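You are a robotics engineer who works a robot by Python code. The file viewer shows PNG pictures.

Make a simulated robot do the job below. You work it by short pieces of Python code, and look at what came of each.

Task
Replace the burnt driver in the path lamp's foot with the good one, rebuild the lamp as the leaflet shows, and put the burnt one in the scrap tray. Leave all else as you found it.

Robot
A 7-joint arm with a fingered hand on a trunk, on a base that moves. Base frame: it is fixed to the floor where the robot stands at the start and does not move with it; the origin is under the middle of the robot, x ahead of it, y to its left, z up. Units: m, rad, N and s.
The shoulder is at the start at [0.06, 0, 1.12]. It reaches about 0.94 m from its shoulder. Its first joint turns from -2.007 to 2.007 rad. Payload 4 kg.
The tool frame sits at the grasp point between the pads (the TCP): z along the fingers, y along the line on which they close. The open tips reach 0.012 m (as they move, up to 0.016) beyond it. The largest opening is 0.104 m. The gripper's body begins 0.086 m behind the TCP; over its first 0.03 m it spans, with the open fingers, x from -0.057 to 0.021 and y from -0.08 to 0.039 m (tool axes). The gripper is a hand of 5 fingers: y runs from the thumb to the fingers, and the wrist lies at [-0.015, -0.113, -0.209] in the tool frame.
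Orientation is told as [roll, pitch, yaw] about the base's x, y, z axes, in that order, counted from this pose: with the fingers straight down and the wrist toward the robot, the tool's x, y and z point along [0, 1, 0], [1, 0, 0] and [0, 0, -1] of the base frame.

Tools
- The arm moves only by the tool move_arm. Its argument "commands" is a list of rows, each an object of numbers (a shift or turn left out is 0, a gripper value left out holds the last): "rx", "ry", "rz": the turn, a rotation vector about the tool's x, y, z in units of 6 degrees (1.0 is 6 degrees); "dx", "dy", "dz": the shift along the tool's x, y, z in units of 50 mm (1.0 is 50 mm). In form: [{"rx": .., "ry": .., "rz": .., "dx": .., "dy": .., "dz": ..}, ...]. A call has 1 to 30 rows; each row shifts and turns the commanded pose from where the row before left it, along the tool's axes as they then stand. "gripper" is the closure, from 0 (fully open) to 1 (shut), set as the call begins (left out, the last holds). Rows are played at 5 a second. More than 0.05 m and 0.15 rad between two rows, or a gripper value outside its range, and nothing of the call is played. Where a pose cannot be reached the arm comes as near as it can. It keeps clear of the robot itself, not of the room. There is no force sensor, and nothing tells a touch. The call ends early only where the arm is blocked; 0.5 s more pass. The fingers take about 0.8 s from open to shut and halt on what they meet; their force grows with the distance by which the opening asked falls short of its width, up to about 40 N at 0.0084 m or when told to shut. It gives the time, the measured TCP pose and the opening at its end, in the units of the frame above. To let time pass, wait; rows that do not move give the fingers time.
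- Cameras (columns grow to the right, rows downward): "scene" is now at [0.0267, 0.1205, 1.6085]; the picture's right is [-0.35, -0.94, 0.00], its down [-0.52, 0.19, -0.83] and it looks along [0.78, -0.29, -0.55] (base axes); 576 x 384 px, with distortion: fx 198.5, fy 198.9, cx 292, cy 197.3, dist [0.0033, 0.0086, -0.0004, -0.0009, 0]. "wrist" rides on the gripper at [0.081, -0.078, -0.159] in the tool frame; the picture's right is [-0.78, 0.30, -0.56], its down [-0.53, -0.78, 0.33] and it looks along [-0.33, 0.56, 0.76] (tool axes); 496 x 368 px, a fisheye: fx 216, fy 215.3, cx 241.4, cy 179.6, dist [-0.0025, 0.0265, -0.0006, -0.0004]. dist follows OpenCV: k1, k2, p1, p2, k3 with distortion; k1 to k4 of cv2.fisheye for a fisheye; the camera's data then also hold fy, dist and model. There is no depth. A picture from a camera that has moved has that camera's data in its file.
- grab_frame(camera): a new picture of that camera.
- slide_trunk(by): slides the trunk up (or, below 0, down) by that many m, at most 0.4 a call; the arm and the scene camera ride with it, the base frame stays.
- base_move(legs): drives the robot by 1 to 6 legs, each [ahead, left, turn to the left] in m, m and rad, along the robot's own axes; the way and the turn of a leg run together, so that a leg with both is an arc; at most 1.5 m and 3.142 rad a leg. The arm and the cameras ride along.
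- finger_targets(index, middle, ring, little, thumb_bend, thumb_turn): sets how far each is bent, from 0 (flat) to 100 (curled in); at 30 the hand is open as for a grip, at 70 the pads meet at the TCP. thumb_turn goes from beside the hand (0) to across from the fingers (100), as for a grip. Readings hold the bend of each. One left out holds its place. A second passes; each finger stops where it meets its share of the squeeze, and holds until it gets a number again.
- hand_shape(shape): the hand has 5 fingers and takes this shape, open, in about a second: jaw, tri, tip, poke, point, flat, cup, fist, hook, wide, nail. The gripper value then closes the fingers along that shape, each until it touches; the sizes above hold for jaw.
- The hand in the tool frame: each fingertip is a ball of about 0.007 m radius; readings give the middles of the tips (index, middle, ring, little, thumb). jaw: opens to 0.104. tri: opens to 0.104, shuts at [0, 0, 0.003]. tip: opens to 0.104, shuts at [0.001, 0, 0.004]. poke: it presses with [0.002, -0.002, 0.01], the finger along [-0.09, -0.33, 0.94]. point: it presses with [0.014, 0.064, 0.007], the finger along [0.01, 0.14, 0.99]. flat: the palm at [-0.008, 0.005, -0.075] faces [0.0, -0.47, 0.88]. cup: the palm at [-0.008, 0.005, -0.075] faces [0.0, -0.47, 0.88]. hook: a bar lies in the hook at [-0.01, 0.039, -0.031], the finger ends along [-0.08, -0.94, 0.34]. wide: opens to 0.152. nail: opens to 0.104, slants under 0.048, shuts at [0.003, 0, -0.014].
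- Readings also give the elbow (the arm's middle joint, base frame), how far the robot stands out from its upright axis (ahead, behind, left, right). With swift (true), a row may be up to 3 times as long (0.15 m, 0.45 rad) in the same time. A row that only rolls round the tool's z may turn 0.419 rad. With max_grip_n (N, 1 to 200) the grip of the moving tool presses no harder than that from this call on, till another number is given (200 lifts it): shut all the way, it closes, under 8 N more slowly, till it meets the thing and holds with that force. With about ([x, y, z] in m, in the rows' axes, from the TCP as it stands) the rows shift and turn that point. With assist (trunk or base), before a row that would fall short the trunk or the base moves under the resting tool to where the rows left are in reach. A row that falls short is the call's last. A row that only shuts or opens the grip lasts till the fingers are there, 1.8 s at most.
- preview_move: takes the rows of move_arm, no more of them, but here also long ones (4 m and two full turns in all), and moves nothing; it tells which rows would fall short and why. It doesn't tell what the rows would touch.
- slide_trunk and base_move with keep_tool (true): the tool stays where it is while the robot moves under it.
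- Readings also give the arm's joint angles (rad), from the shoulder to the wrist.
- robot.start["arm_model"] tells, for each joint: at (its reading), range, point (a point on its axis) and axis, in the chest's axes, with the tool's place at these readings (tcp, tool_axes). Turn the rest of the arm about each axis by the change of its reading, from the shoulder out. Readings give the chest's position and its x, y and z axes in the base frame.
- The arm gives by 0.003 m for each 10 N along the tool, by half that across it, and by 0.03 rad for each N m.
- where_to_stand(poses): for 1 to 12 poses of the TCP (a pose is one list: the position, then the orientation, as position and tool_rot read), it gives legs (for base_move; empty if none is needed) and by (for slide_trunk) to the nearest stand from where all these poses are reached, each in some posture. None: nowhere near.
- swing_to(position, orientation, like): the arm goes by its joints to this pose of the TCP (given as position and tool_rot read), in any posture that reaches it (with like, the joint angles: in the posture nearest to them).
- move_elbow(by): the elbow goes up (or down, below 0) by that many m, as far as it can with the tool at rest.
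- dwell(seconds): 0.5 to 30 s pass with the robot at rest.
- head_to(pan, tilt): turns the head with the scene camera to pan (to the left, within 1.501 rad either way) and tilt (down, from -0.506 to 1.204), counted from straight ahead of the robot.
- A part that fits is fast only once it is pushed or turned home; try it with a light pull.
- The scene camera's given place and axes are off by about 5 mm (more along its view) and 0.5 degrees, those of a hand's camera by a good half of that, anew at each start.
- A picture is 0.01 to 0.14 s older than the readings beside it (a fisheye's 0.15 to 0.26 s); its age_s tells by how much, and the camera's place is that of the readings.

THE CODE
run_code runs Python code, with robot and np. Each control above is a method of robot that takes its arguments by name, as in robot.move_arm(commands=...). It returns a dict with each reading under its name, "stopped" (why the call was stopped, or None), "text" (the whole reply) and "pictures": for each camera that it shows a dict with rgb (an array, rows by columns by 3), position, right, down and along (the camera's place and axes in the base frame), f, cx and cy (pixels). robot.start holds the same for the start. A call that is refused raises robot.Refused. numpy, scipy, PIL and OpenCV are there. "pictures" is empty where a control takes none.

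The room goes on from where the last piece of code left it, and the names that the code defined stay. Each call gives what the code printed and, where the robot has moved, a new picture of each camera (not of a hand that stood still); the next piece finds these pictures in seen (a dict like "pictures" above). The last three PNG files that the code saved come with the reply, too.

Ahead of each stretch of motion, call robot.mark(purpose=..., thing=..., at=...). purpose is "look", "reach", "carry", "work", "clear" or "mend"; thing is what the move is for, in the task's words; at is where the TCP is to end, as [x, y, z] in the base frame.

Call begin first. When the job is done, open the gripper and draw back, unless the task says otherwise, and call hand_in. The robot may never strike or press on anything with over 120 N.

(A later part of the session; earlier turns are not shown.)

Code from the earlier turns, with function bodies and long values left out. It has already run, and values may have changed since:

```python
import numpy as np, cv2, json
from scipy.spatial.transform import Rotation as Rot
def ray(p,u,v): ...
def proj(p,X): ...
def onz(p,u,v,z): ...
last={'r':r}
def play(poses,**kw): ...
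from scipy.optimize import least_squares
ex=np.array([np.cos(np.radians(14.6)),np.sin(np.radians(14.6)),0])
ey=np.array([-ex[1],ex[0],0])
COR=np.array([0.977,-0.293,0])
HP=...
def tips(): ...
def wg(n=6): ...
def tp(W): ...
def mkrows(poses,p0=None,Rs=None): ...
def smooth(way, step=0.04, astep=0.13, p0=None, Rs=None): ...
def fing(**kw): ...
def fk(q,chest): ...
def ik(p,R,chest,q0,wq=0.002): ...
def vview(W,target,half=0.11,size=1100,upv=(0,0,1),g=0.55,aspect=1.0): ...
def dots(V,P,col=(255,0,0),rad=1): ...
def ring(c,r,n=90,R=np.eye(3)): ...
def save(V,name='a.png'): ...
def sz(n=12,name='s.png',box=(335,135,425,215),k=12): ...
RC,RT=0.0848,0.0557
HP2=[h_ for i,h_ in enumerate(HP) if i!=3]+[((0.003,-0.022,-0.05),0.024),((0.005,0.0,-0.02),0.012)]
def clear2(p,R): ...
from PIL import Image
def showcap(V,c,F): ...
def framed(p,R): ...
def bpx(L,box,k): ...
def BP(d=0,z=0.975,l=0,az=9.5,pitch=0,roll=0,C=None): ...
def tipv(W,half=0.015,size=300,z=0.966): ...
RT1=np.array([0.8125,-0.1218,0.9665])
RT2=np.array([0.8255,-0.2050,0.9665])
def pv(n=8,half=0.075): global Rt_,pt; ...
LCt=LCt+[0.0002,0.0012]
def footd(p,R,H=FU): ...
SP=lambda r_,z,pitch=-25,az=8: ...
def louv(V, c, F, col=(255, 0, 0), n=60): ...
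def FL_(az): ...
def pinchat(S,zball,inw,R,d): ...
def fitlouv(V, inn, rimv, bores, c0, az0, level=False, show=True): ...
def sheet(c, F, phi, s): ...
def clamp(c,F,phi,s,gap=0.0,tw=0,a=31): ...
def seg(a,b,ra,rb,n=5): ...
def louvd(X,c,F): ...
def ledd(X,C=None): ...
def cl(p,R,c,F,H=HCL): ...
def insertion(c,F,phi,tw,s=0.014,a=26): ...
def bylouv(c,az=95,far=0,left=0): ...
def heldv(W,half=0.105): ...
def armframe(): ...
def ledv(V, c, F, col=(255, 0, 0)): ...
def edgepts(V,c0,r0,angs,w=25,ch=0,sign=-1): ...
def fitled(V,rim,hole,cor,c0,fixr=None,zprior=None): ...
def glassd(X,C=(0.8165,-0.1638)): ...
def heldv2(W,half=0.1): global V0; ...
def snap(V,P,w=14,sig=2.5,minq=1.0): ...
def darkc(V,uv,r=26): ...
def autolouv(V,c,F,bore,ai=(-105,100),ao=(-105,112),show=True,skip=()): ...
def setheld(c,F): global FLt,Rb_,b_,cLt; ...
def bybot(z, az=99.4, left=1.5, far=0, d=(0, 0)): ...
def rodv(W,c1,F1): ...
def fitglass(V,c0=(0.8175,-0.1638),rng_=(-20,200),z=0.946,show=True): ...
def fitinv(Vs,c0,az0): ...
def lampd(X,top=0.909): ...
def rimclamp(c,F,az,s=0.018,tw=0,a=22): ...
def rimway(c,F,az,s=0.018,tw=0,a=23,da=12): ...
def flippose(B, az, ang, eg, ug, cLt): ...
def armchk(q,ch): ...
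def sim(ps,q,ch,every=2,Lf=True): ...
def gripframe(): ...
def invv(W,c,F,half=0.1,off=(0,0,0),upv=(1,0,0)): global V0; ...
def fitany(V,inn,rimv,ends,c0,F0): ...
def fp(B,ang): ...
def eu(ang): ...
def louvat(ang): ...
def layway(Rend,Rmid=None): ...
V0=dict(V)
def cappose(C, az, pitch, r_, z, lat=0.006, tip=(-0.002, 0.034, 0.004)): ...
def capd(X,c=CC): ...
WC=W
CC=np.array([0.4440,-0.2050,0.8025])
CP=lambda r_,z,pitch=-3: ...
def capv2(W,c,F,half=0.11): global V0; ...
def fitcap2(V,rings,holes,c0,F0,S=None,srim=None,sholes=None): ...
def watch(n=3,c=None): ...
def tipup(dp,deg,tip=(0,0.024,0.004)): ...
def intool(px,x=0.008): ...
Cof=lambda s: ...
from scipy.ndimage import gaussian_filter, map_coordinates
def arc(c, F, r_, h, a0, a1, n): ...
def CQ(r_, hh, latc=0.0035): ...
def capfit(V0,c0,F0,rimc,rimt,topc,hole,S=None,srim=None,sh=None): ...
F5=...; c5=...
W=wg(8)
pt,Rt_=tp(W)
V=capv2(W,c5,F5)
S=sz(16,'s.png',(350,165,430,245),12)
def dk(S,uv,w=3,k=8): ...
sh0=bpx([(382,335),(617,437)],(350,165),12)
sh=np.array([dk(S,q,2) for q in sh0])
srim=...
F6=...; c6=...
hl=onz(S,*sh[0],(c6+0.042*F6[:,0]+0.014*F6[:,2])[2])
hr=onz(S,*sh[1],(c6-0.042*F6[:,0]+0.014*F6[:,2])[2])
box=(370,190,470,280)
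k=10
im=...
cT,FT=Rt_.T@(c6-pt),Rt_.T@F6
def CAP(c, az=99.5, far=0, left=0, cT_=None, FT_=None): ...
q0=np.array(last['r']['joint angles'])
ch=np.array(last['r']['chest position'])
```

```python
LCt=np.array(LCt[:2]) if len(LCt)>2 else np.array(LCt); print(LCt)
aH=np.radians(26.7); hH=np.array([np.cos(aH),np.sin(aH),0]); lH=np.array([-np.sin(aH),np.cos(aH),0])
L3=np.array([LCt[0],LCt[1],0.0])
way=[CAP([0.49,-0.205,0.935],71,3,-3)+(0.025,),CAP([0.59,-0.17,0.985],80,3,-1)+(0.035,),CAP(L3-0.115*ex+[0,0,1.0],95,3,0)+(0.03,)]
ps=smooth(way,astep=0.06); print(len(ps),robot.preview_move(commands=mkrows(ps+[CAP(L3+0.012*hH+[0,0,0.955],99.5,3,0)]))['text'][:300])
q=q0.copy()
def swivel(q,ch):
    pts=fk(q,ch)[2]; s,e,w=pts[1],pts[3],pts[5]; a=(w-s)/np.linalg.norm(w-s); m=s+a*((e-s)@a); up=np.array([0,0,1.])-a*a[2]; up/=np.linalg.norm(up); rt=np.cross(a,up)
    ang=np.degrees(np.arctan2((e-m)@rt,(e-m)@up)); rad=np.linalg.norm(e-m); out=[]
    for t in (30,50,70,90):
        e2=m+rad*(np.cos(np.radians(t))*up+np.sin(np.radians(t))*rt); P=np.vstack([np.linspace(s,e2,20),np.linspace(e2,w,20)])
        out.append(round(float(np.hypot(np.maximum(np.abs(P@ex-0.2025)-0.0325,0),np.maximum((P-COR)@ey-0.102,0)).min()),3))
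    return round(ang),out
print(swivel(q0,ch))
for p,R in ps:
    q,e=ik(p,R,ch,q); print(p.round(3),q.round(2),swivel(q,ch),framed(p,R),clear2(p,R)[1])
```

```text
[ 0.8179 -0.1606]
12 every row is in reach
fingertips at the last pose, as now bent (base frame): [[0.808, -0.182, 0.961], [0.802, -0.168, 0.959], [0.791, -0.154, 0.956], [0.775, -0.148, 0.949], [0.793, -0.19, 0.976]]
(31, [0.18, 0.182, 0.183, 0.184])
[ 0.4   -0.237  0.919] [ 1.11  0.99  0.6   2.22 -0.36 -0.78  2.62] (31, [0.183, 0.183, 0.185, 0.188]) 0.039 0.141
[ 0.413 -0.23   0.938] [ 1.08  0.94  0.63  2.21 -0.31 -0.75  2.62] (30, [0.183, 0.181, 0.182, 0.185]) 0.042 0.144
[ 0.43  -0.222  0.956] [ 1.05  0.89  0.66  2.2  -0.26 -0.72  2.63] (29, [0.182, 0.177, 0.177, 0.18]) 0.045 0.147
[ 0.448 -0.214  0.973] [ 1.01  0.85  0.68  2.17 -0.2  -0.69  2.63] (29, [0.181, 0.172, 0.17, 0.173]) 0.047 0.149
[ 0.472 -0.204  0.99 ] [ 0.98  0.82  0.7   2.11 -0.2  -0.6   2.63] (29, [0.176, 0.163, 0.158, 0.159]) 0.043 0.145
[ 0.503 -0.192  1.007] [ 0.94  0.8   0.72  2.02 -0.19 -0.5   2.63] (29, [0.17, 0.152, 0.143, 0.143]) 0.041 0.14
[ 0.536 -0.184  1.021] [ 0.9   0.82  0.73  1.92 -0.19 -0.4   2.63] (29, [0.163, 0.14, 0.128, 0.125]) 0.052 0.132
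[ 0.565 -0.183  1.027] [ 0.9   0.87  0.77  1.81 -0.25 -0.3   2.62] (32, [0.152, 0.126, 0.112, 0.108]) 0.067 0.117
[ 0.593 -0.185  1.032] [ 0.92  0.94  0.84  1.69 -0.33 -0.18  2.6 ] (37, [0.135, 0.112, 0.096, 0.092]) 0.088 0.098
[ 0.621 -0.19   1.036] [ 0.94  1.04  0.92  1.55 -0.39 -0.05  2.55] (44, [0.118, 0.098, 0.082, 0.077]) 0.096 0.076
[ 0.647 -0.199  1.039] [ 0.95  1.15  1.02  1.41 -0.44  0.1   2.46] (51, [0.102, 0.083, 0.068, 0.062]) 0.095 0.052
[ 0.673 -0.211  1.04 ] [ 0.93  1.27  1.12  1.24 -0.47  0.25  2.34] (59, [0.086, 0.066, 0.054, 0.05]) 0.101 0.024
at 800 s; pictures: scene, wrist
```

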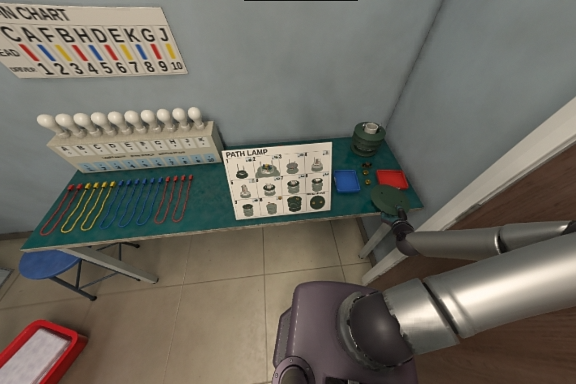

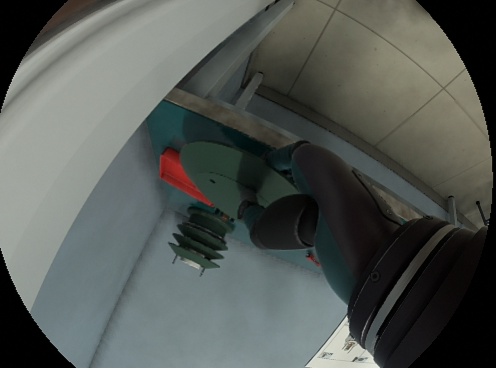

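```python
way=[CAP([0.50,-0.213,0.925],72,3,-3)+(0.022,),CAP([0.635,-0.185,0.972],86,3,-2)+(0.03,)]
ps=smooth(way,astep=0.05); q=q0.copy()
for p,R in ps:
    q,e=ik(p,R,ch,q); print(p.round(3),swivel(q,ch),framed(p,R),clear2(p,R)[1])
if min(framed(p,R) for p,R in ps)>0.015:
    robot.mark(purpose='carry',thing='the cap',at=[float(v) for v in CAP(L3+[0,0,0.957],99.5,3,0)[0]])
    play(ps+[ps[-1]]); tips(); print(armframe(),swivel(np.array(last['r']['joint angles']),last['r']['chest position']))
    wg(2); W=wg(10); pt,Rt_=tp(W); cc,Fc=pt+Rt_@cT,Rt_@FT; V=capv2(W,cc,Fc); dots(V,[RT1,RT2],(255,255,0),2); save(V)
    S=sz(16,'s.png',(340,110,420,190),12)
```

```text
[ 0.402 -0.239  0.914] (31, [0.18, 0.18, 0.182, 0.185]) 0.036 0.138
[ 0.415 -0.234  0.929] (30, [0.177, 0.176, 0.177, 0.18]) 0.036 0.138
[ 0.43  -0.229  0.943] (30, [0.174, 0.17, 0.171, 0.174]) 0.035 0.137
[ 0.447 -0.225  0.956] (30, [0.17, 0.164, 0.163, 0.166]) 0.034 0.136
[ 0.465 -0.221  0.967] (30, [0.165, 0.156, 0.154, 0.156]) 0.03 0.132
[ 0.486 -0.216  0.977] (31, [0.155, 0.144, 0.14, 0.142]) 0.021 0.123
[ 0.51  -0.213  0.987] (32, [0.145, 0.131, 0.125, 0.126]) 0.016 0.112
[ 0.537 -0.209  0.996] (35, [0.136, 0.118, 0.11, 0.109]) 0.029 0.1
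[ 0.567 -0.206  1.004] (38, [0.124, 0.106, 0.096, 0.093]) 0.054 0.088
[ 0.598 -0.202  1.011] (42, [0.114, 0.096, 0.083, 0.08]) 0.082 0.075
t 803.8 pos [0.5982, -0.2001, 1.0116] rpy [168.   81.    0.6] open 0.0087 stopped None
   q [0.977, 1.052, 0.901, 1.635, -0.393, -0.14, 2.564] elbow [0.0974, -0.3123, 1.2945] bend [48.0, 48.0, 47.0, 44.0, 86.0, 100.0]
   err mm [-0.2  2.3  0.2] deg [ 0.18  0.25 -0.06]
tips [[0.0049, 0.0348, 0.0042], [-0.0114, 0.0349, 0.0038], [-0.0283, 0.0376, 0.0009], [-0.0413, 0.0426, -0.0126], [0.0062, 0.0179, -0.0111]] open 0.0087
(np.float64(0.104), np.float64(0.202)) (43, [0.115, 0.097, 0.083, 0.08])
true [ 0.5999 -0.2019  1.0123] [168.46  80.97   1.01] minus cmd [1.4 0.5 0.9]
at 804 s; pictures: scene, wrist, a.png, s.png
```

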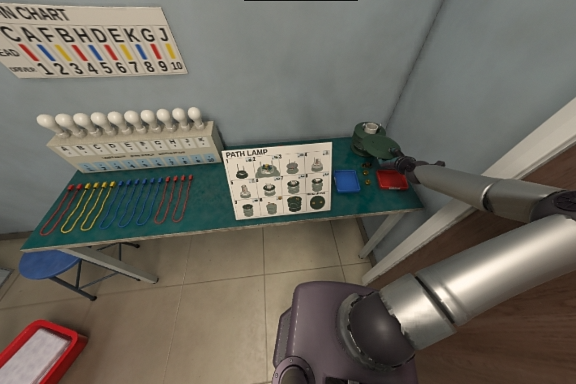

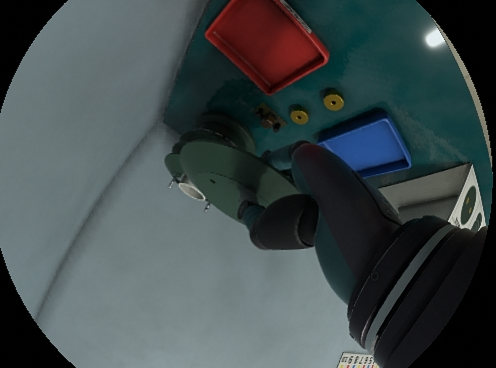

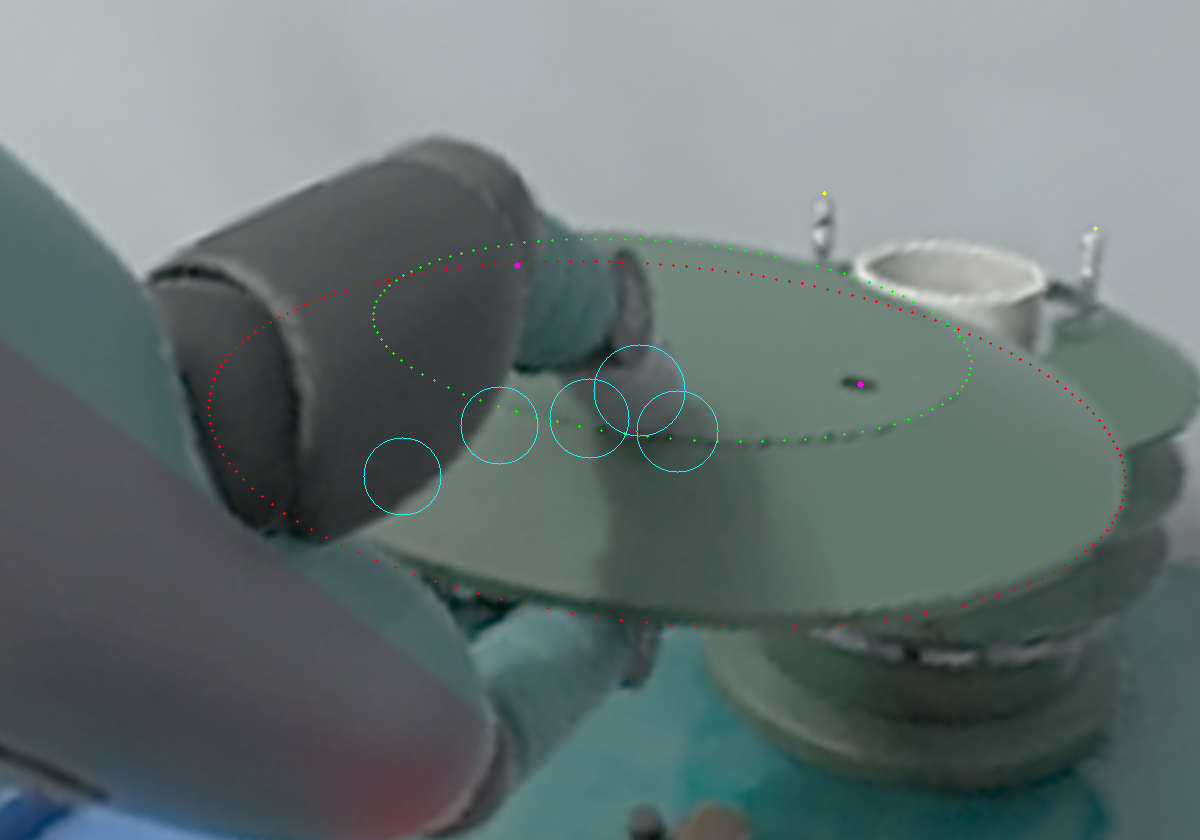

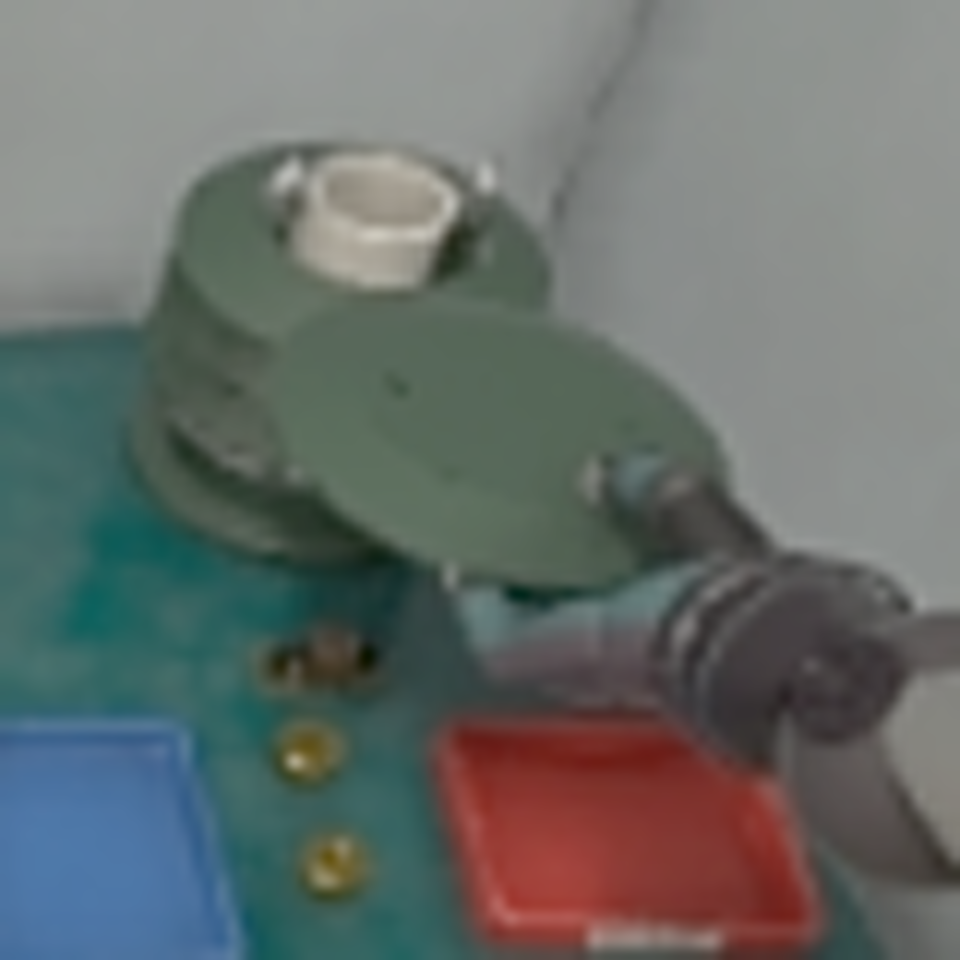

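```python
W1,S1,p1_,R1_=W,S,pt.copy(),Rt_.copy()
Vs=vview(S1,[0.72,-0.175,0.955],half=0.2,size=1300,g=0.55,aspect=0.8); U=dict(Vs); U['rgb']=Vs['rgb'].copy()
LM=(np.array(RT1)+np.array(RT2))/2; print(RT1,RT2,LM)
dots(U,ring([LM[0],LM[1],0.946],0.029,60),(255,0,0)); dots(U,ring([LM[0],LM[1],0.921],0.0805,120),(255,0,0)); dots(U,[RT1,RT2],(255,255,0),2); showcap(U,cc,Fc); save(U,'s.png')
Vw=vview(W1,cc+[0.03,-0.03,0.0],half=0.10,size=1400,g=0.55,aspect=0.65); U=dict(Vw); U['rgb']=np.clip((Vw['rgb'].astype(float)-70)*2.2,0,255).astype(np.uint8); showcap(U,cc,Fc); dots(U,[RT1,RT2],(255,255,0),2); save(U)
```

```text
[ 0.8125 -0.1218  0.9665] [ 0.8255 -0.205   0.9665] [ 0.819  -0.1634  0.9665]
at 804 s; pictures: s.png, a.png
```

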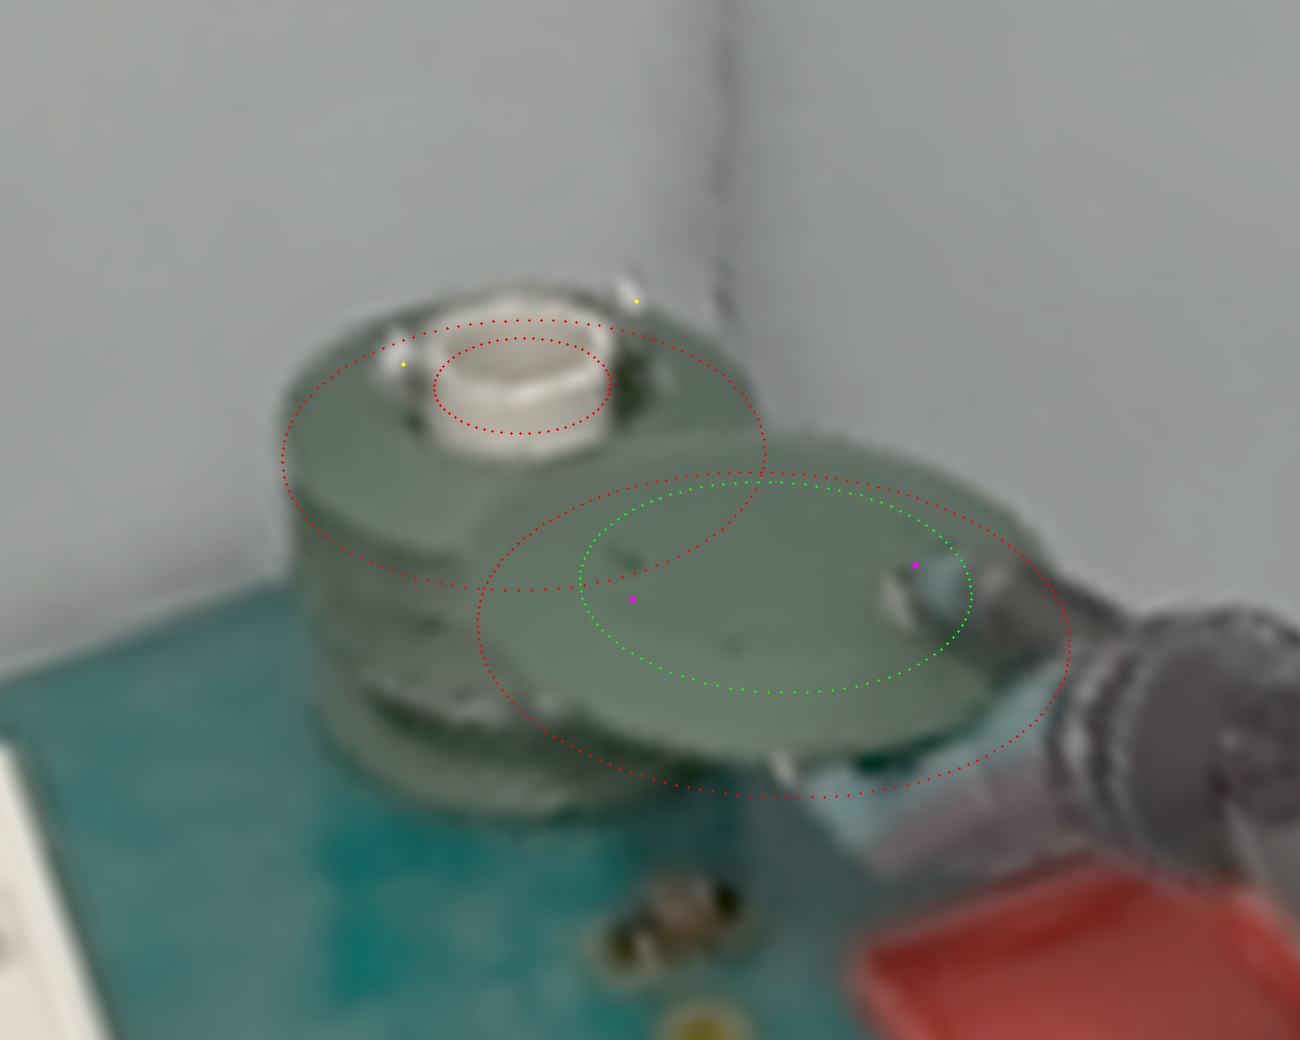

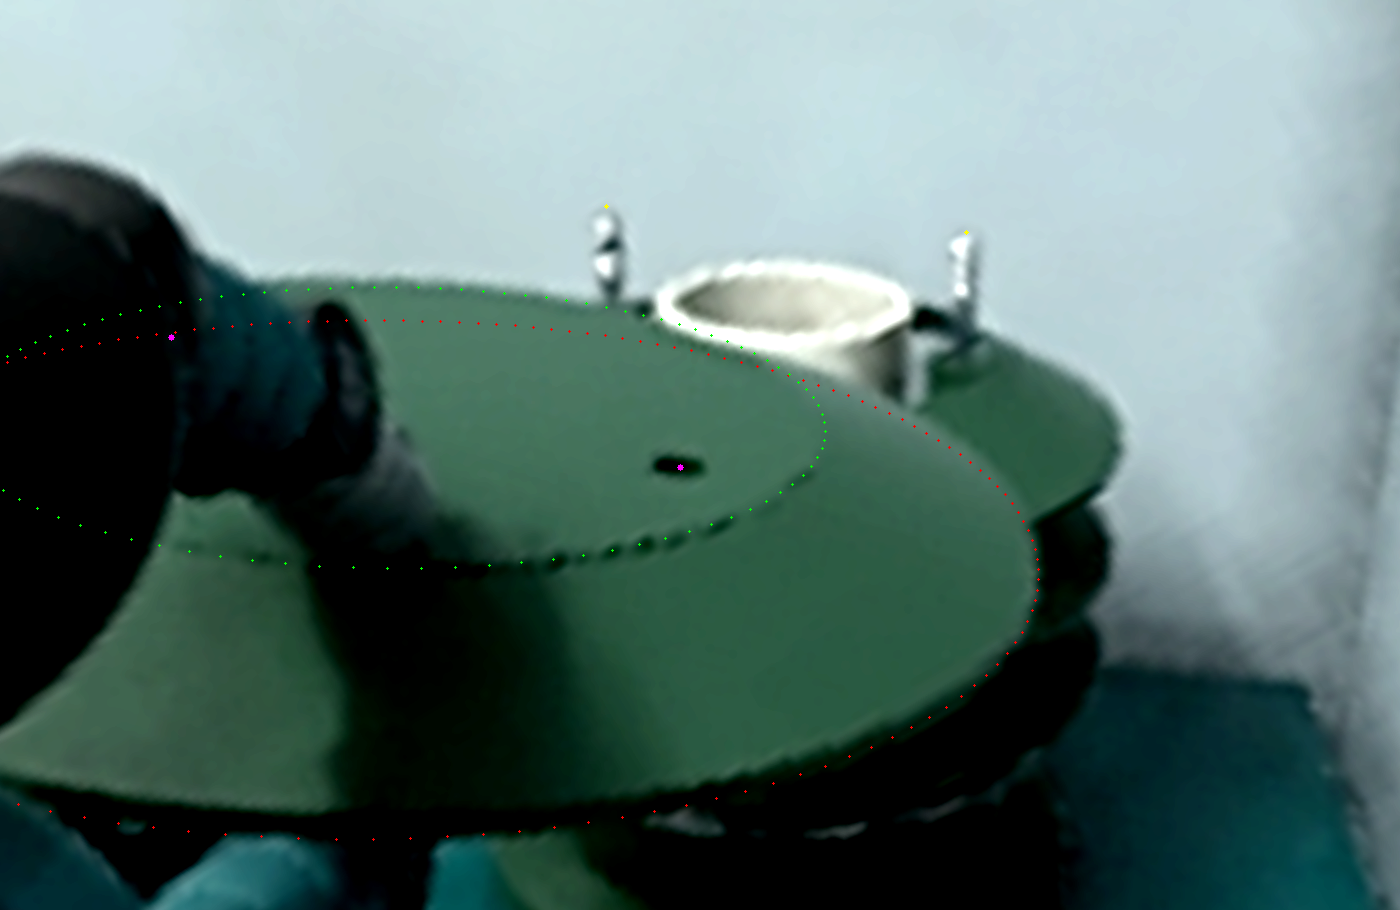

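```python
q1=np.array(last['r']['joint angles']); ch=np.array(last['r']['chest position'])
LM2=np.array([LM[0],LM[1],0])-[0.0007,0,0]
way=[CAP(LM2-0.10*ex+[0,0.008,0.983],92,2.5,-2)+(0.03,),CAP(LM2-0.03*ex+[0,0,0.982],98.5,2,-2)+(0.025,),CAP(LM2+[0,0,0.9745],99.3,2,-2)+(0.01,)]
ps=smooth(way,astep=0.05)
def elbow_up(q,by):
    p,R,pts=fk(q,ch); z=pts[3][2]+by
    so=least_squares(lambda x:np.r_[(fk(x,ch)[0]-p)*10,Rot.from_matrix(fk(x,ch)[1]@R.T).as_rotvec(),fk(x,ch)[2][3][2]-z],q); return so.x
for by in (0,0.04):
    q=elbow_up(q1,by); print('by',by,q.round(2),swivel(q,ch)[0])
    for p,R in ps:
        q,e=ik(p,R,ch,q); print('  ',p.round(3),q.round(2),swivel(q,ch)[0],armchk(q,ch)[0],clear2(p,R)[1])
# fingers and cap against the lamp
FH=np.array([[x,y+dy,z+dz,r] for x,dy,dz in [(0.005,0,0),(-0.011,0,0),(-0.028,0.003,-0.003),(-0.042,0.008,-0.017)] for y,z,r in [(0.035,0.004,0.007),(0.043,-0.006,0.0085),(0.051,-0.027,0.011),(0.044,-0.048,0.011),(0.031,-0.075,0.012)]])
def rodd(X): return np.min([np.hypot(np.linalg.norm(X[:,:2]-Rr[:2],axis=1),np.maximum(X[:,2]-0.9665,0))-0.003 for Rr in (RT1,RT2)],0)
def lampchk(p,R):
    X=p+FH[:,:3]@R.T; d=lampd(X,0.937)-FH[:,3]; return round(d.min(),4),int(d.argmin()),round((glassd(X)-FH[:,3]).min(),4),round((rodd(X)-FH[:,3]).min(),4)
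for p,R in ps: print(lampchk(p,R),rodd(ring(p+R@cT,RC,180,R@FT)).min().round(4))
for z in (0.969,0.962,0.958,0.955): print(z,lampchk(*CAP(LM2+[0,0,z],99.3,2,-2)))
```

```text
by 0 [ 0.98  1.05  0.9   1.64 -0.39 -0.14  2.56] 43
   [ 0.63  -0.202  1.017] [ 0.95  1.13  0.95  1.5  -0.43 -0.04  2.53] 48 frame 0.091 wall 0.193 leaf 0.298 0.062
   [ 0.659 -0.202  1.021] [ 0.92  1.21  1.01  1.37 -0.46  0.06  2.49] 52 frame 0.080 wall 0.179 leaf 0.300 0.049
   [ 0.687 -0.202  1.022] [ 0.88  1.29  1.07  1.22 -0.48  0.17  2.43] 57 frame 0.072 wall 0.164 leaf 0.303 0.036
   [ 0.715 -0.2    1.022] [ 0.82  1.37  1.14  1.06 -0.49  0.28  2.34] 63 frame 0.067 wall 0.149 leaf 0.308 0.024
   [ 0.741 -0.198  1.021] [ 0.75  1.44  1.21  0.88 -0.49  0.4   2.25] 68 frame 0.070 wall 0.136 leaf 0.315 0.013
   [ 0.759 -0.196  1.021] [ 0.68  1.49  1.26  0.73 -0.47  0.5   2.16] 72 frame 0.077 wall 0.126 leaf 0.320 0.006
   [ 0.772 -0.193  1.019] [ 0.62  1.52  1.28  0.63 -0.47  0.54  2.13] 73 frame 0.087 wall 0.124 leaf 0.317 0.004
   [ 0.781 -0.191  1.017] [ 0.57  1.54  1.29  0.53 -0.46  0.58  2.1 ] 74 frame 0.097 wall 0.123 leaf 0.312 0.003
   [ 0.786 -0.189  1.013] [ 0.55  1.55  1.3   0.48 -0.46  0.6   2.08] 75 frame 0.103 wall 0.123 leaf 0.308 0.004
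by 0.04 [ 0.8   0.91  0.62  1.63 -0.96 -0.27  3.33] 27
   [ 0.63  -0.202  1.017] [ 0.93  1.11  0.91  1.5  -0.85 -0.06  2.98] 45 frame 0.093 wall 0.194 leaf 0.298 0.062
   [ 0.659 -0.202  1.021] [ 0.94  1.24  1.06  1.37 -0.89  0.09  2.88] 56 frame 0.078 wall 0.179 leaf 0.300 0.049
   [ 0.687 -0.202  1.022] [ 0.91  1.36  1.19  1.22 -0.9   0.22  2.74] 65 frame 0.067 wall 0.164 leaf 0.303 0.036
   [ 0.715 -0.2    1.022] [ 0.85  1.46  1.3   1.06 -0.88  0.34  2.58] 74 frame 0.062 wall 0.149 leaf 0.308 0.024
   [ 0.741 -0.198  1.021] [ 0.77  1.53  1.4   0.88 -0.84  0.46  2.42] 80 frame 0.065 wall 0.136 leaf 0.315 0.013
   [ 0.759 -0.196  1.021] [ 0.7   1.57  1.48  0.73 -0.81  0.55  2.29] 85 frame 0.074 wall 0.126 leaf 0.320 0.006
   [ 0.772 -0.193  1.019] [ 0.64  1.59  1.51  0.63 -0.79  0.59  2.24] 87 frame 0.084 wall 0.124 leaf 0.317 0.004
   [ 0.781 -0.191  1.017] [ 0.59  1.6   1.53  0.53 -0.78  0.62  2.19] 88 frame 0.095 wall 0.123 leaf 0.312 0.003
   [ 0.786 -0.189  1.013] [ 0.56  1.61  1.55  0.48 -0.77  0.64  2.16] 89 frame 0.101 wall 0.123 leaf 0.308 0.004
(np.float64(0.1111), 0, np.float64(0.1496), np.float64(0.1759)) 0.0721
(np.float64(0.0896), 1, np.float64(0.1229), np.float64(0.1468)) 0.0464
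(np.float64(0.0703), 1, np.float64(0.0984), np.float64(0.1195)) 0.0222
(np.float64(0.0536), 11, np.float64(0.0743), np.float64(0.0918)) 0.0095
(np.float64(0.0372), 12, np.float64(0.0531), np.float64(0.0662)) 0.0226
(np.float64(0.0287), 12, np.float64(0.0385), np.float64(0.0492)) 0.0326
(np.float64(0.0215), 12, np.float64(0.0286), np.float64(0.0373)) 0.0376
(np.float64(0.0143), 12, np.float64(0.0205), np.float64(0.0283)) 0.0399
(np.float64(0.0089), 12, np.float64(0.0151), np.float64(0.024)) 0.0398
0.969 (np.float64(0.0045), 12, np.float64(0.0109), np.float64(0.0223))
0.962 (np.float64(-0.0015), 12, np.float64(0.005), np.float64(0.0213))
0.958 (np.float64(-0.0051), 12, np.float64(0.0019), np.float64(0.0213))
0.955 (np.float64(-0.0078), 12, np.float64(0.0002), np.float64(0.0213))
at 804 s; pictures: none, as the robot has not moved
```

```python
way=[CAP(LM2-0.10*ex+0.035*ey+[0,0,0.984],87,3.5,-2)+(0.03,),CAP(LM2-0.028*ex+0.016*ey+[0,0,0.984],95,4,-2)+(0.025,),CAP(LM2+[0,0,0.9755],99.3,4,-2)+(0.01,)]
ps=smooth(way,astep=0.04); q=q1.copy()
for p,R in ps:
    q,e=ik(p,R,ch,q); print('  ',p.round(3),q.round(2),swivel(q,ch),armchk(q,ch)[0],clear2(p,R)[1],lampchk(p,R)[0],lampchk(p,R)[3],rodd(ring(p+R@cT,RC,180,R@FT)).min().round(4))
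print(robot.preview_move(commands=mkrows(ps+[CAP(LM2+[0,0,0.955],99.3,4,-2)]))['text'][:100])
for z in (0.969,0.962,0.958,0.955): print(z,lampchk(*CAP(LM2+[0,0,z],99.3,4,-2)))
```

```text
[ 0.628 -0.187  1.017] [ 0.88  1.06  0.87  1.54 -0.37 -0.11  2.58] (42, [0.123, 0.1, 0.083, 0.079]) frame 0.111 wall 0.211 leaf 0.280 0.081 0.111 0.1767 0.0689
   [ 0.655 -0.176  1.022] [ 0.81  1.08  0.84  1.44 -0.35 -0.06  2.59] (41, [0.13, 0.104, 0.084, 0.079]) frame 0.116 wall 0.217 leaf 0.265 0.084 0.0902 0.1481 0.0408
   [ 0.68  -0.173  1.024] [ 0.76  1.12  0.85  1.33 -0.36  0.    2.58] (43, [0.131, 0.105, 0.084, 0.078]) frame 0.115 wall 0.212 leaf 0.259 0.079 0.0722 0.1235 0.0189
   [ 0.706 -0.174  1.024] [ 0.74  1.21  0.92  1.19 -0.39  0.11  2.52] (48, [0.127, 0.102, 0.084, 0.078]) frame 0.104 wall 0.196 leaf 0.266 0.065 0.0579 0.1009 0.012
   [ 0.729 -0.175  1.024] [ 0.71  1.29  0.99  1.05 -0.4   0.22  2.44] (54, [0.126, 0.1, 0.085, 0.08]) frame 0.097 wall 0.179 leaf 0.275 0.051 0.0441 0.0809 0.0093
   [ 0.749 -0.177  1.024] [ 0.68  1.36  1.06  0.9  -0.41  0.34  2.35] (59, [0.125, 0.102, 0.087, 0.082]) frame 0.094 wall 0.164 leaf 0.286 0.038 0.0362 0.0648 0.0185
   [ 0.762 -0.179  1.024] [ 0.64  1.41  1.11  0.78 -0.4   0.42  2.28] (62, [0.126, 0.104, 0.091, 0.086]) frame 0.095 wall 0.152 leaf 0.295 0.028 0.0304 0.0524 0.0261
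   [ 0.774 -0.182  1.022] [ 0.6   1.45  1.14  0.66 -0.4   0.5   2.22] (65, [0.128, 0.109, 0.097, 0.093]) frame 0.099 wall 0.142 leaf 0.301 0.02 0.0236 0.0412 0.0322
   [ 0.782 -0.185  1.019] [ 0.55  1.49  1.18  0.55 -0.38  0.57  2.15] (67, [0.13, 0.114, 0.104, 0.1]) frame 0.105 wall 0.132 leaf 0.305 0.011 0.0171 0.0316 0.0366
   [ 0.787 -0.189  1.016] [ 0.52  1.52  1.2   0.44 -0.37  0.64  2.09] (69, [0.131, 0.118, 0.109, 0.106]) frame 0.110 wall 0.123 leaf 0.307 0.003 0.012 0.0247 0.0399
every row is in reach
fingertips at the last pose, as now bent (base frame): [[0.798, -0.19, 0.961],
0.969 (np.float64(0.0066), 12, np.float64(0.0122), np.float64(0.0223))
0.962 (np.float64(0.0008), 12, np.float64(0.0061), np.float64(0.0212))
0.958 (np.float64(-0.0028), 12, np.float64(0.003), np.float64(0.0212))
0.955 (np.float64(-0.0055), 12, np.float64(0.001), np.float64(0.0212))
at 804 s; pictures: scene, wrist
```

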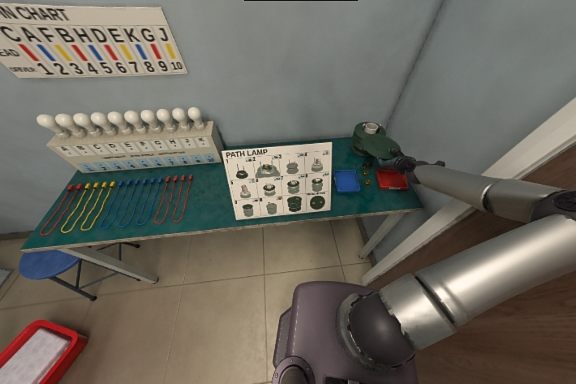

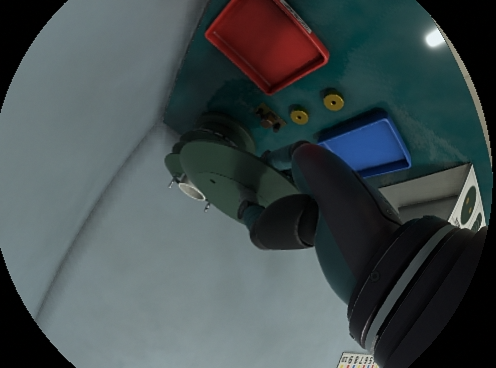

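```python
fing(ring=50,little=47)
way[-1]=CAP(LM2+[0,0,0.9755],99.3,4,-1.5)+(0.01,)
ps=smooth(way,astep=0.04)
play(ps+[ps[-1]]*2); tips(); print(armframe())
def cv_(n=8,name='a.png'):
    global W,pt,Rt_,cc,Fc,V0
    wg(2); W=wg(n); pt,Rt_=tp(W); cc,Fc=pt+Rt_@cT,Rt_@FT
    bl,br=[cc+s*0.042*Fc[:,0]-0.0025*Fc[:,2] for s in (1,-1)]
    print('bush - tip mm: left',((bl-RT1)*1000).round(1),'right',((br-RT2)*1000).round(1))
    V=vview(W,cc+[0.0,-0.012,-0.015],half=0.10,size=1300,g=0.55,aspect=0.7); V0=dict(V); V0['rgb']=V['rgb'].copy()
    V['rgb']=np.clip((V['rgb'].astype(float)-45)*1.7,0,255).astype(np.uint8); showcap(V,cc,Fc); dots(V,[RT1,RT2],(255,255,0),2); dots(V,ring([LM[0],LM[1],0.921],0.0805,120),(0,255,255)); save(V,name)
cv_(); S=sz(16,'s.png',(340,100,410,170),13)
```

```text
bend [49.0, 49.0, 50.0, 42.0, 85.0, 100.0] open 0.0079 
  tips [[0.0049, 0.0348, 0.0042], [-0.0115, 0.0342, 0.0057], [-0.0277, 0.0339, -0.0005], [-0.0448, 0.045, -0.0133], [0.0062, 0.0179, -0.0111]] 
  span [0.0228 0.0293 0.039  0.0578]
t 807.3 pos [0.7882, -0.1877, 1.015] rpy [162.5  81.9   8.5] open 0.0078 stopped None
   q [0.527, 1.504, 1.168, 0.471, -0.347, 0.621, 2.096] elbow [0.2313, -0.2368, 1.1411] bend [49.0, 49.0, 50.0, 42.0, 85.0, 100.0]
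   err mm [ 0.8  0.6 -0.7] deg [-0.2   0.11 -0.05]
tips [[0.0049, 0.0348, 0.0042], [-0.0115, 0.0342, 0.0057], [-0.0277, 0.0339, -0.0005], [-0.0436, 0.0463, -0.0125], [0.0062, 0.0179, -0.0111]] open 0.0078
(np.float64(0.108), np.float64(0.124))
true [ 0.7891 -0.1868  1.0164] [162.83  81.89   8.62] minus cmd [1.7 1.5 0.7]
bush - tip mm: left [0.8 1.1 8. ] right [0.9 1.4 6. ]
at 807 s; pictures: scene, wrist, a.png, s.png
```

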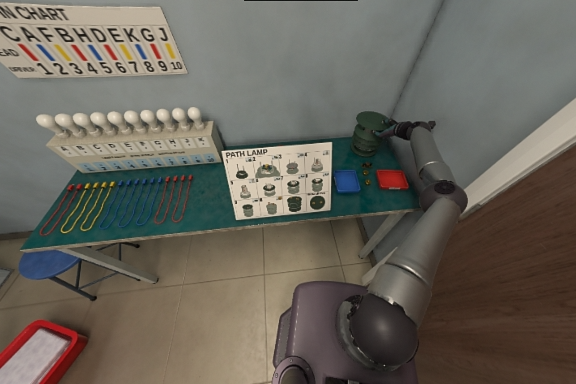

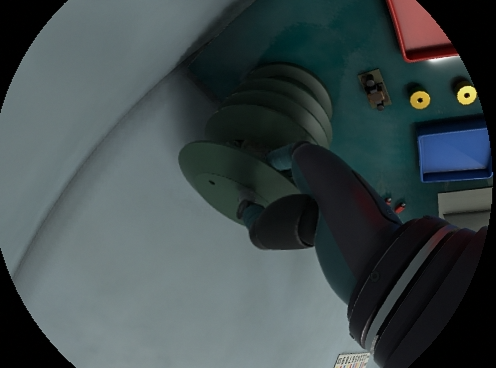

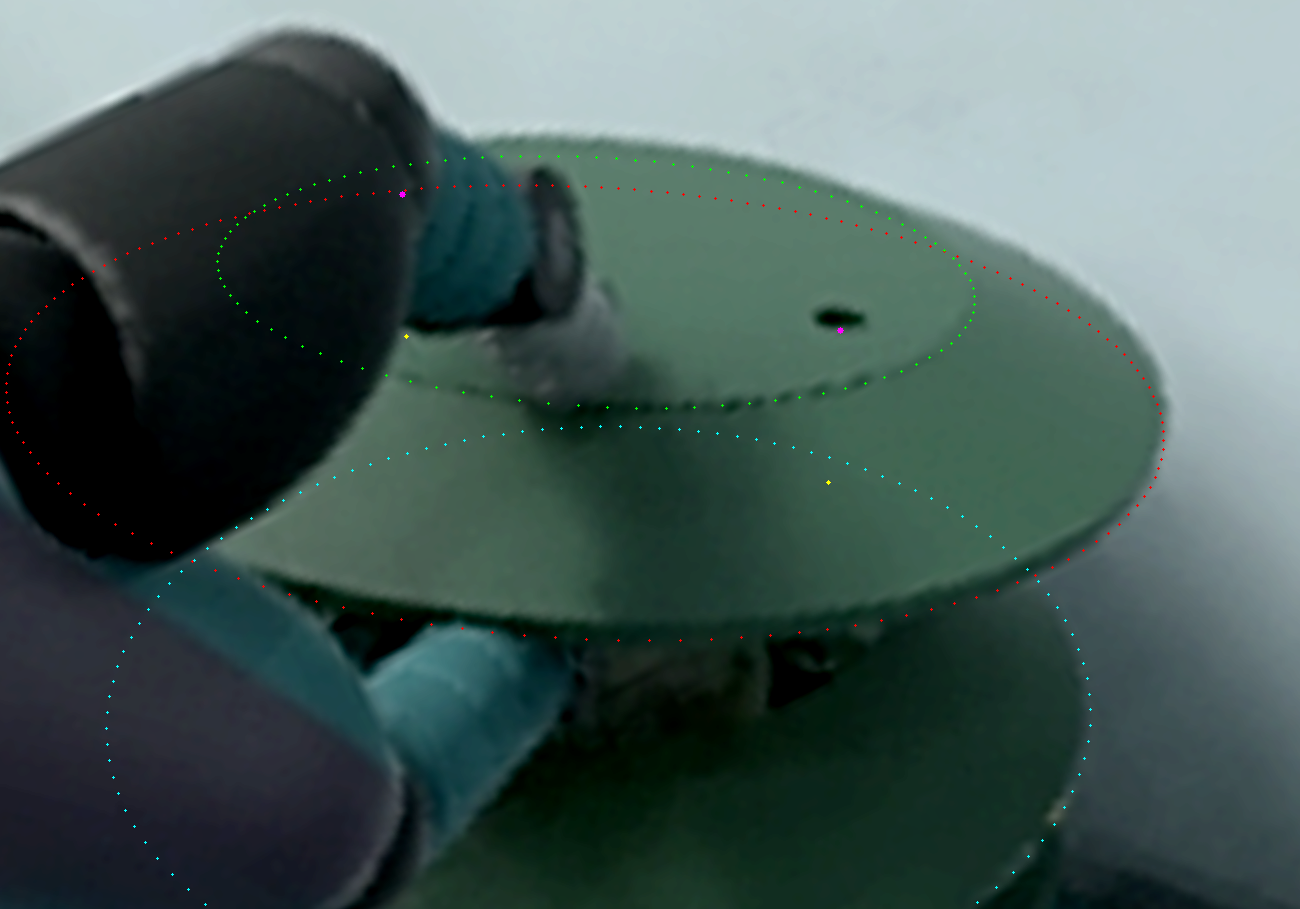

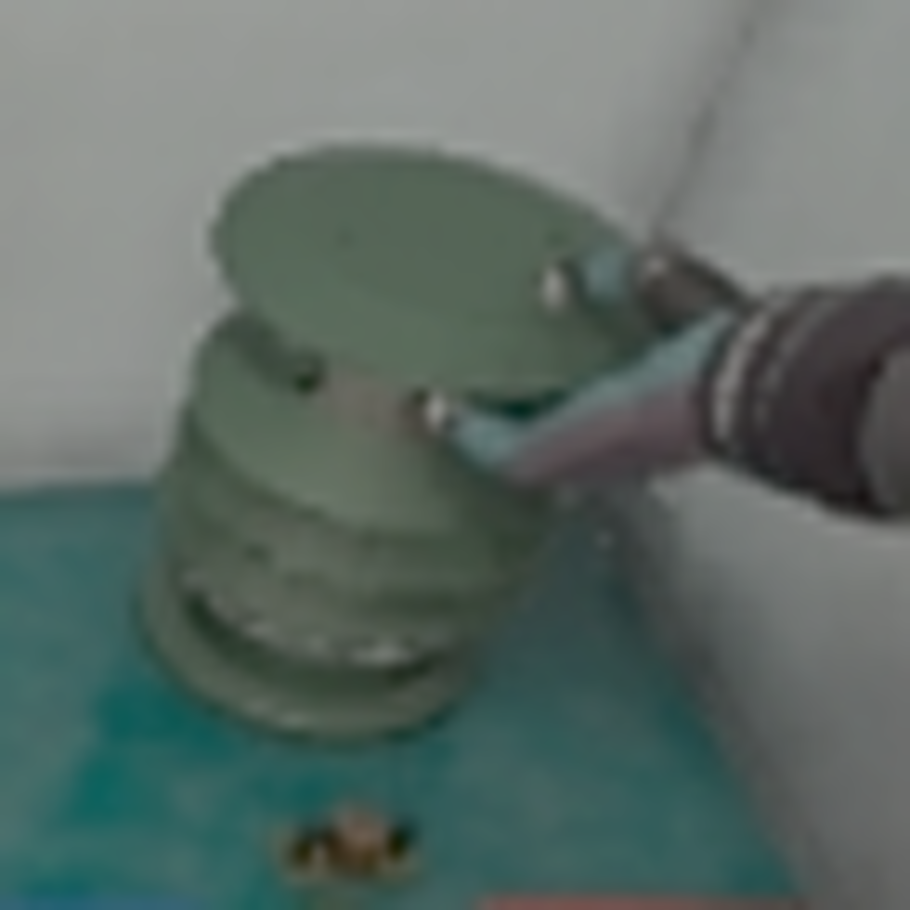

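```python
def edges(W,P,mode='grad',w=2.5,sig=0.5,sign=0):
    # subpixel edge (or dark line) points in the raw picture along the normals of the projected curve P
    G=gaussian_filter(W['rgb'].astype(float).mean(2),sig); uv=proj(W,P); t=np.gradient(uv,axis=0); t/=np.linalg.norm(t,axis=1)[:,None]; n=np.c_[t[:,1],-t[:,0]]
    s=np.arange(-w,w+.01,0.05); out=[];q=[]
    for a,b,tt in zip(uv,n,t):
        prof=np.mean([map_coordinates(G,[(a+k*tt+s[:,None]*b)[:,1],(a+k*tt+s[:,None]*b)[:,0]],order=3,mode='nearest') for k in (-1.5,-0.75,0,0.75,1.5)],0)
        g=np.gradient(prof,s); m=np.gradient(g,s) if mode=='line' else (np.abs(g) if sign==0 else sign*g)
        i=np.argmax(m[3:-3])+3; out.append(a+s[i]*b); q.append(m[i]*(3<i<len(s)-4))
    return np.array(out),np.array(q)
def toV(V,W,uv): 
    return np.array([proj(V,ray(W,*x)[0]+0.2*ray(W,*x)[1])[0] for x in uv])
def arcT(c,F,r_,h,a0,a1,n): th=np.radians(np.linspace(a0,a1,n)); return c+h*F[:,2]+r_*(np.cos(th)[:,None]*F[:,0]+np.sin(th)[:,None]*F[:,1])
c7,F7=capfit(V0,cc,Fc,[(600,634),(700,637),(800,630),(900,614),(1000,588),(1080,550),(1130,505)],[(1166,400),(1145,345),(1100,298),(1050,265)],[(400,376),(500,398),(620,408),(730,405),(800,395),(865,378),(520,135),(620,139),(720,152),(800,173)],(839,318))
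for a in range(0,360,15): print(a,proj(V0,arcT(c7,F7,RC,0,a,a+1,2))[0].round(),proj(V0,arcT(c7,F7,RT,0.014,a,a+1,2))[0].round())
```

```text
centre [ 0.8213 -0.1614  0.9775] far down 1.8 left down -2.8 holes az 98.1 lowest 0.9726 off [0. 0.] rms 2.9
[[ 0.0347  0.005 ]
 [ 0.0299  0.0043]
 [ 0.04    0.0022]
 [ 0.0559 -0.0134]
 [ 0.0514  0.0192]]
cT [-0.0106  0.0435  0.0345] nT [ 0.09  -0.982  0.165] aT [-0.95  -0.035  0.308]
0 [242. 199.] [349. 160.]
15 [151. 231.] [290. 181.]
30 [ 76. 273.] [246. 207.]
45 [ 26. 327.] [223. 240.]
60 [ 12. 391.] [225. 276.]
75 [ 45. 461.] [256. 313.]
90 [133. 531.] [320. 349.]
105 [277. 591.] [412. 379.]
120 [466. 630.] [525. 399.]
135 [672. 641.] [647. 405.]
150 [864. 622.] [762. 398.]
165 [1016.  578.] [859. 379.]
180 [1115.  519.] [928. 351.]
195 [1160.  454.] [967. 317.]
210 [1159.  390.] [976. 282.]
225 [1121.  332.] [960. 248.]
240 [1057.  282.] [923. 217.]
255 [974. 241.] [870. 190.]
270 [880. 208.] [805. 169.]
285 [777. 185.] [732. 153.]
300 [670. 170.] [654. 142.]
315 [560. 164.] [574. 137.]
330 [451. 166.] [494. 139.]
345 [344. 178.] [418. 146.]
at 807 s; pictures: a.png
```

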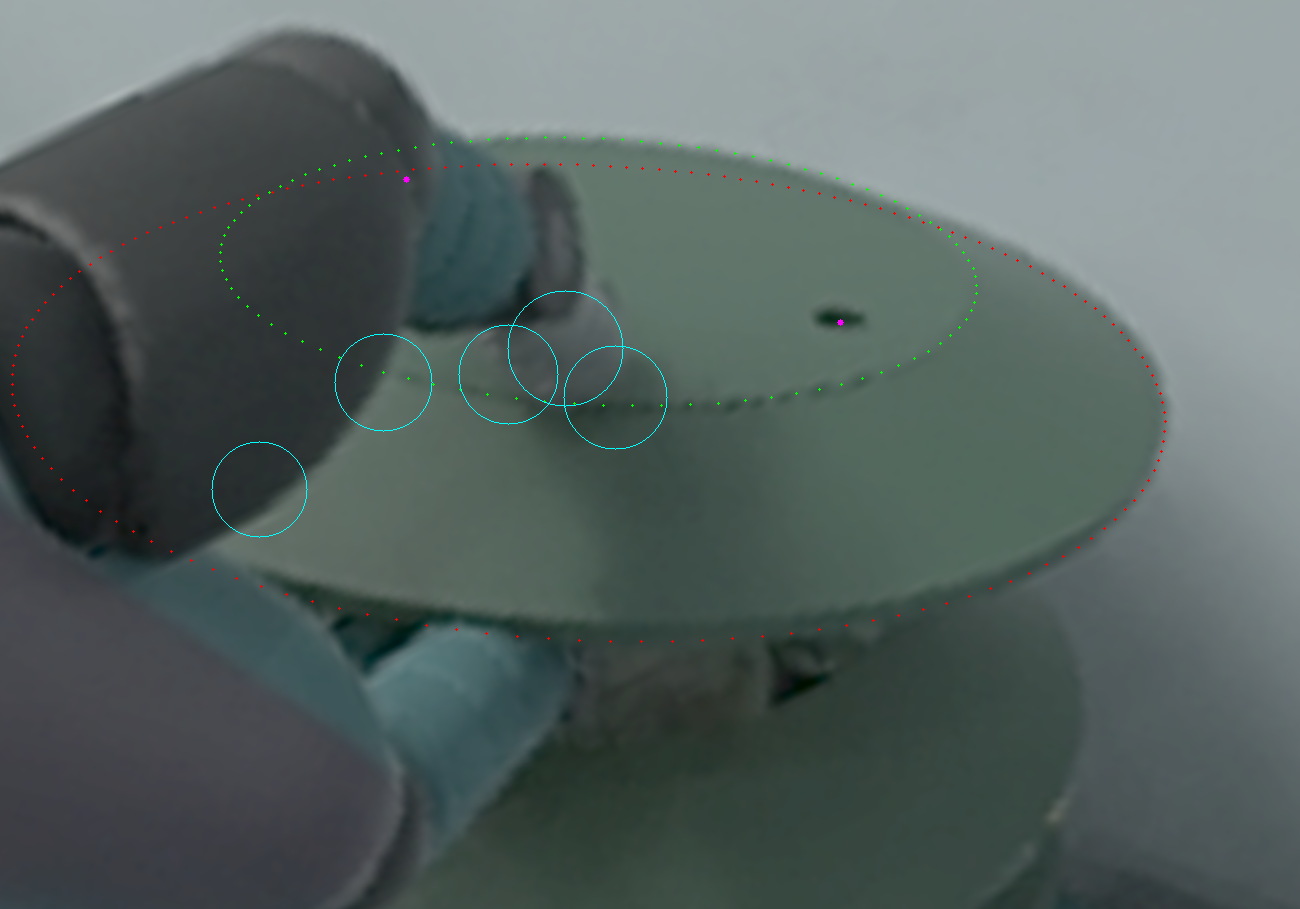

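```python
W2,S2,p2_,R2_=W,S,pt.copy(),Rt_.copy()
def dkraw(W,uv,w=4):
    u0,v0=int(round(uv[0])),int(round(uv[1])); P=W['rgb'][v0-w:v0+w+1,u0-w:u0+w+1].astype(float).mean(2)
    bg=np.median(P); d=np.clip(bg-P-0.12*(bg-P.min()),0,None); vv,uu=np.mgrid[-w:w+1,-w:w+1]
    return np.array([u0+(d*uu).sum()/d.sum(),v0+(d*vv).sum()/d.sum()])
def obs(W,c,F,spec,holes):
    O=[]
    for kind,a0,a1,n in spec:
        r_,h,mode={'line':(RT,0.014,'line'),'sil':(RT,0.014,'grad'),'rimtop':(RC,0.002,'grad'),'rimbot':(RC,0.0,'grad')}[kind]
        uv,q=edges(W,arcT(c,F,r_,h,a0,a1,n),mode,w=1.3 if kind in('rimtop','rimbot') else 1.8); O.append((kind,uv[q>0.25*np.median(q)+1e-6]))
    for s in holes: O.append((s,dkraw(W,proj(W,c+0.014*F[:,2]+s*0.042*F[:,0])[0])))
    return O
def showobs(W,c,F,O,**kw):
    V=vview(W,c,half=0.1,size=1000,g=0.55,aspect=0.62,**kw)
    for k,uv in O:
        for u,v in toV(V,W,np.atleast_2d(uv)): cv2.circle(V['rgb'],(int(round(u)),int(round(v))),1,{'line':(0,255,0),'sil':(255,255,0),'rimtop':(255,0,0),'rimbot':(0,0,255)}.get(k,(255,0,255)),-1)
    return V
O2=obs(W2,c7,F7,[('line',105,168,22),('sil',285,328,16),('rimtop',203,245,15),('rimtop',105,170,24),('rimbot',168,195,10)],[-1])
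c1w,F1w=p1_+R1_@cT,R1_@FT
O1=obs(W1,c1w,F1w,[('line',130,168,16),('sil',295,328,14),('rimtop',105,170,24),('rimtop',195,235,12)],[-1])
OC=obs(WC,CC,FL_(70.4),[('rimtop',0,359,60)],[1,-1])
Image.fromarray(np.vstack([showobs(W2,c7,F7,O2)['rgb'],showobs(W1,c1w,F1w,O1)['rgb']])).save('a.png')
V=vview(WC,CC,half=0.11,size=900,upv=(1,0,0))
for k,uv in OC:
    for u,v in toV(V,WC,np.atleast_2d(uv)): cv2.circle(V['rgb'],(int(u),int(v)),1,(255,0,0),-1)
save(V,'b.png')
```

```text
at 807 s; pictures: a.png, b.png
```

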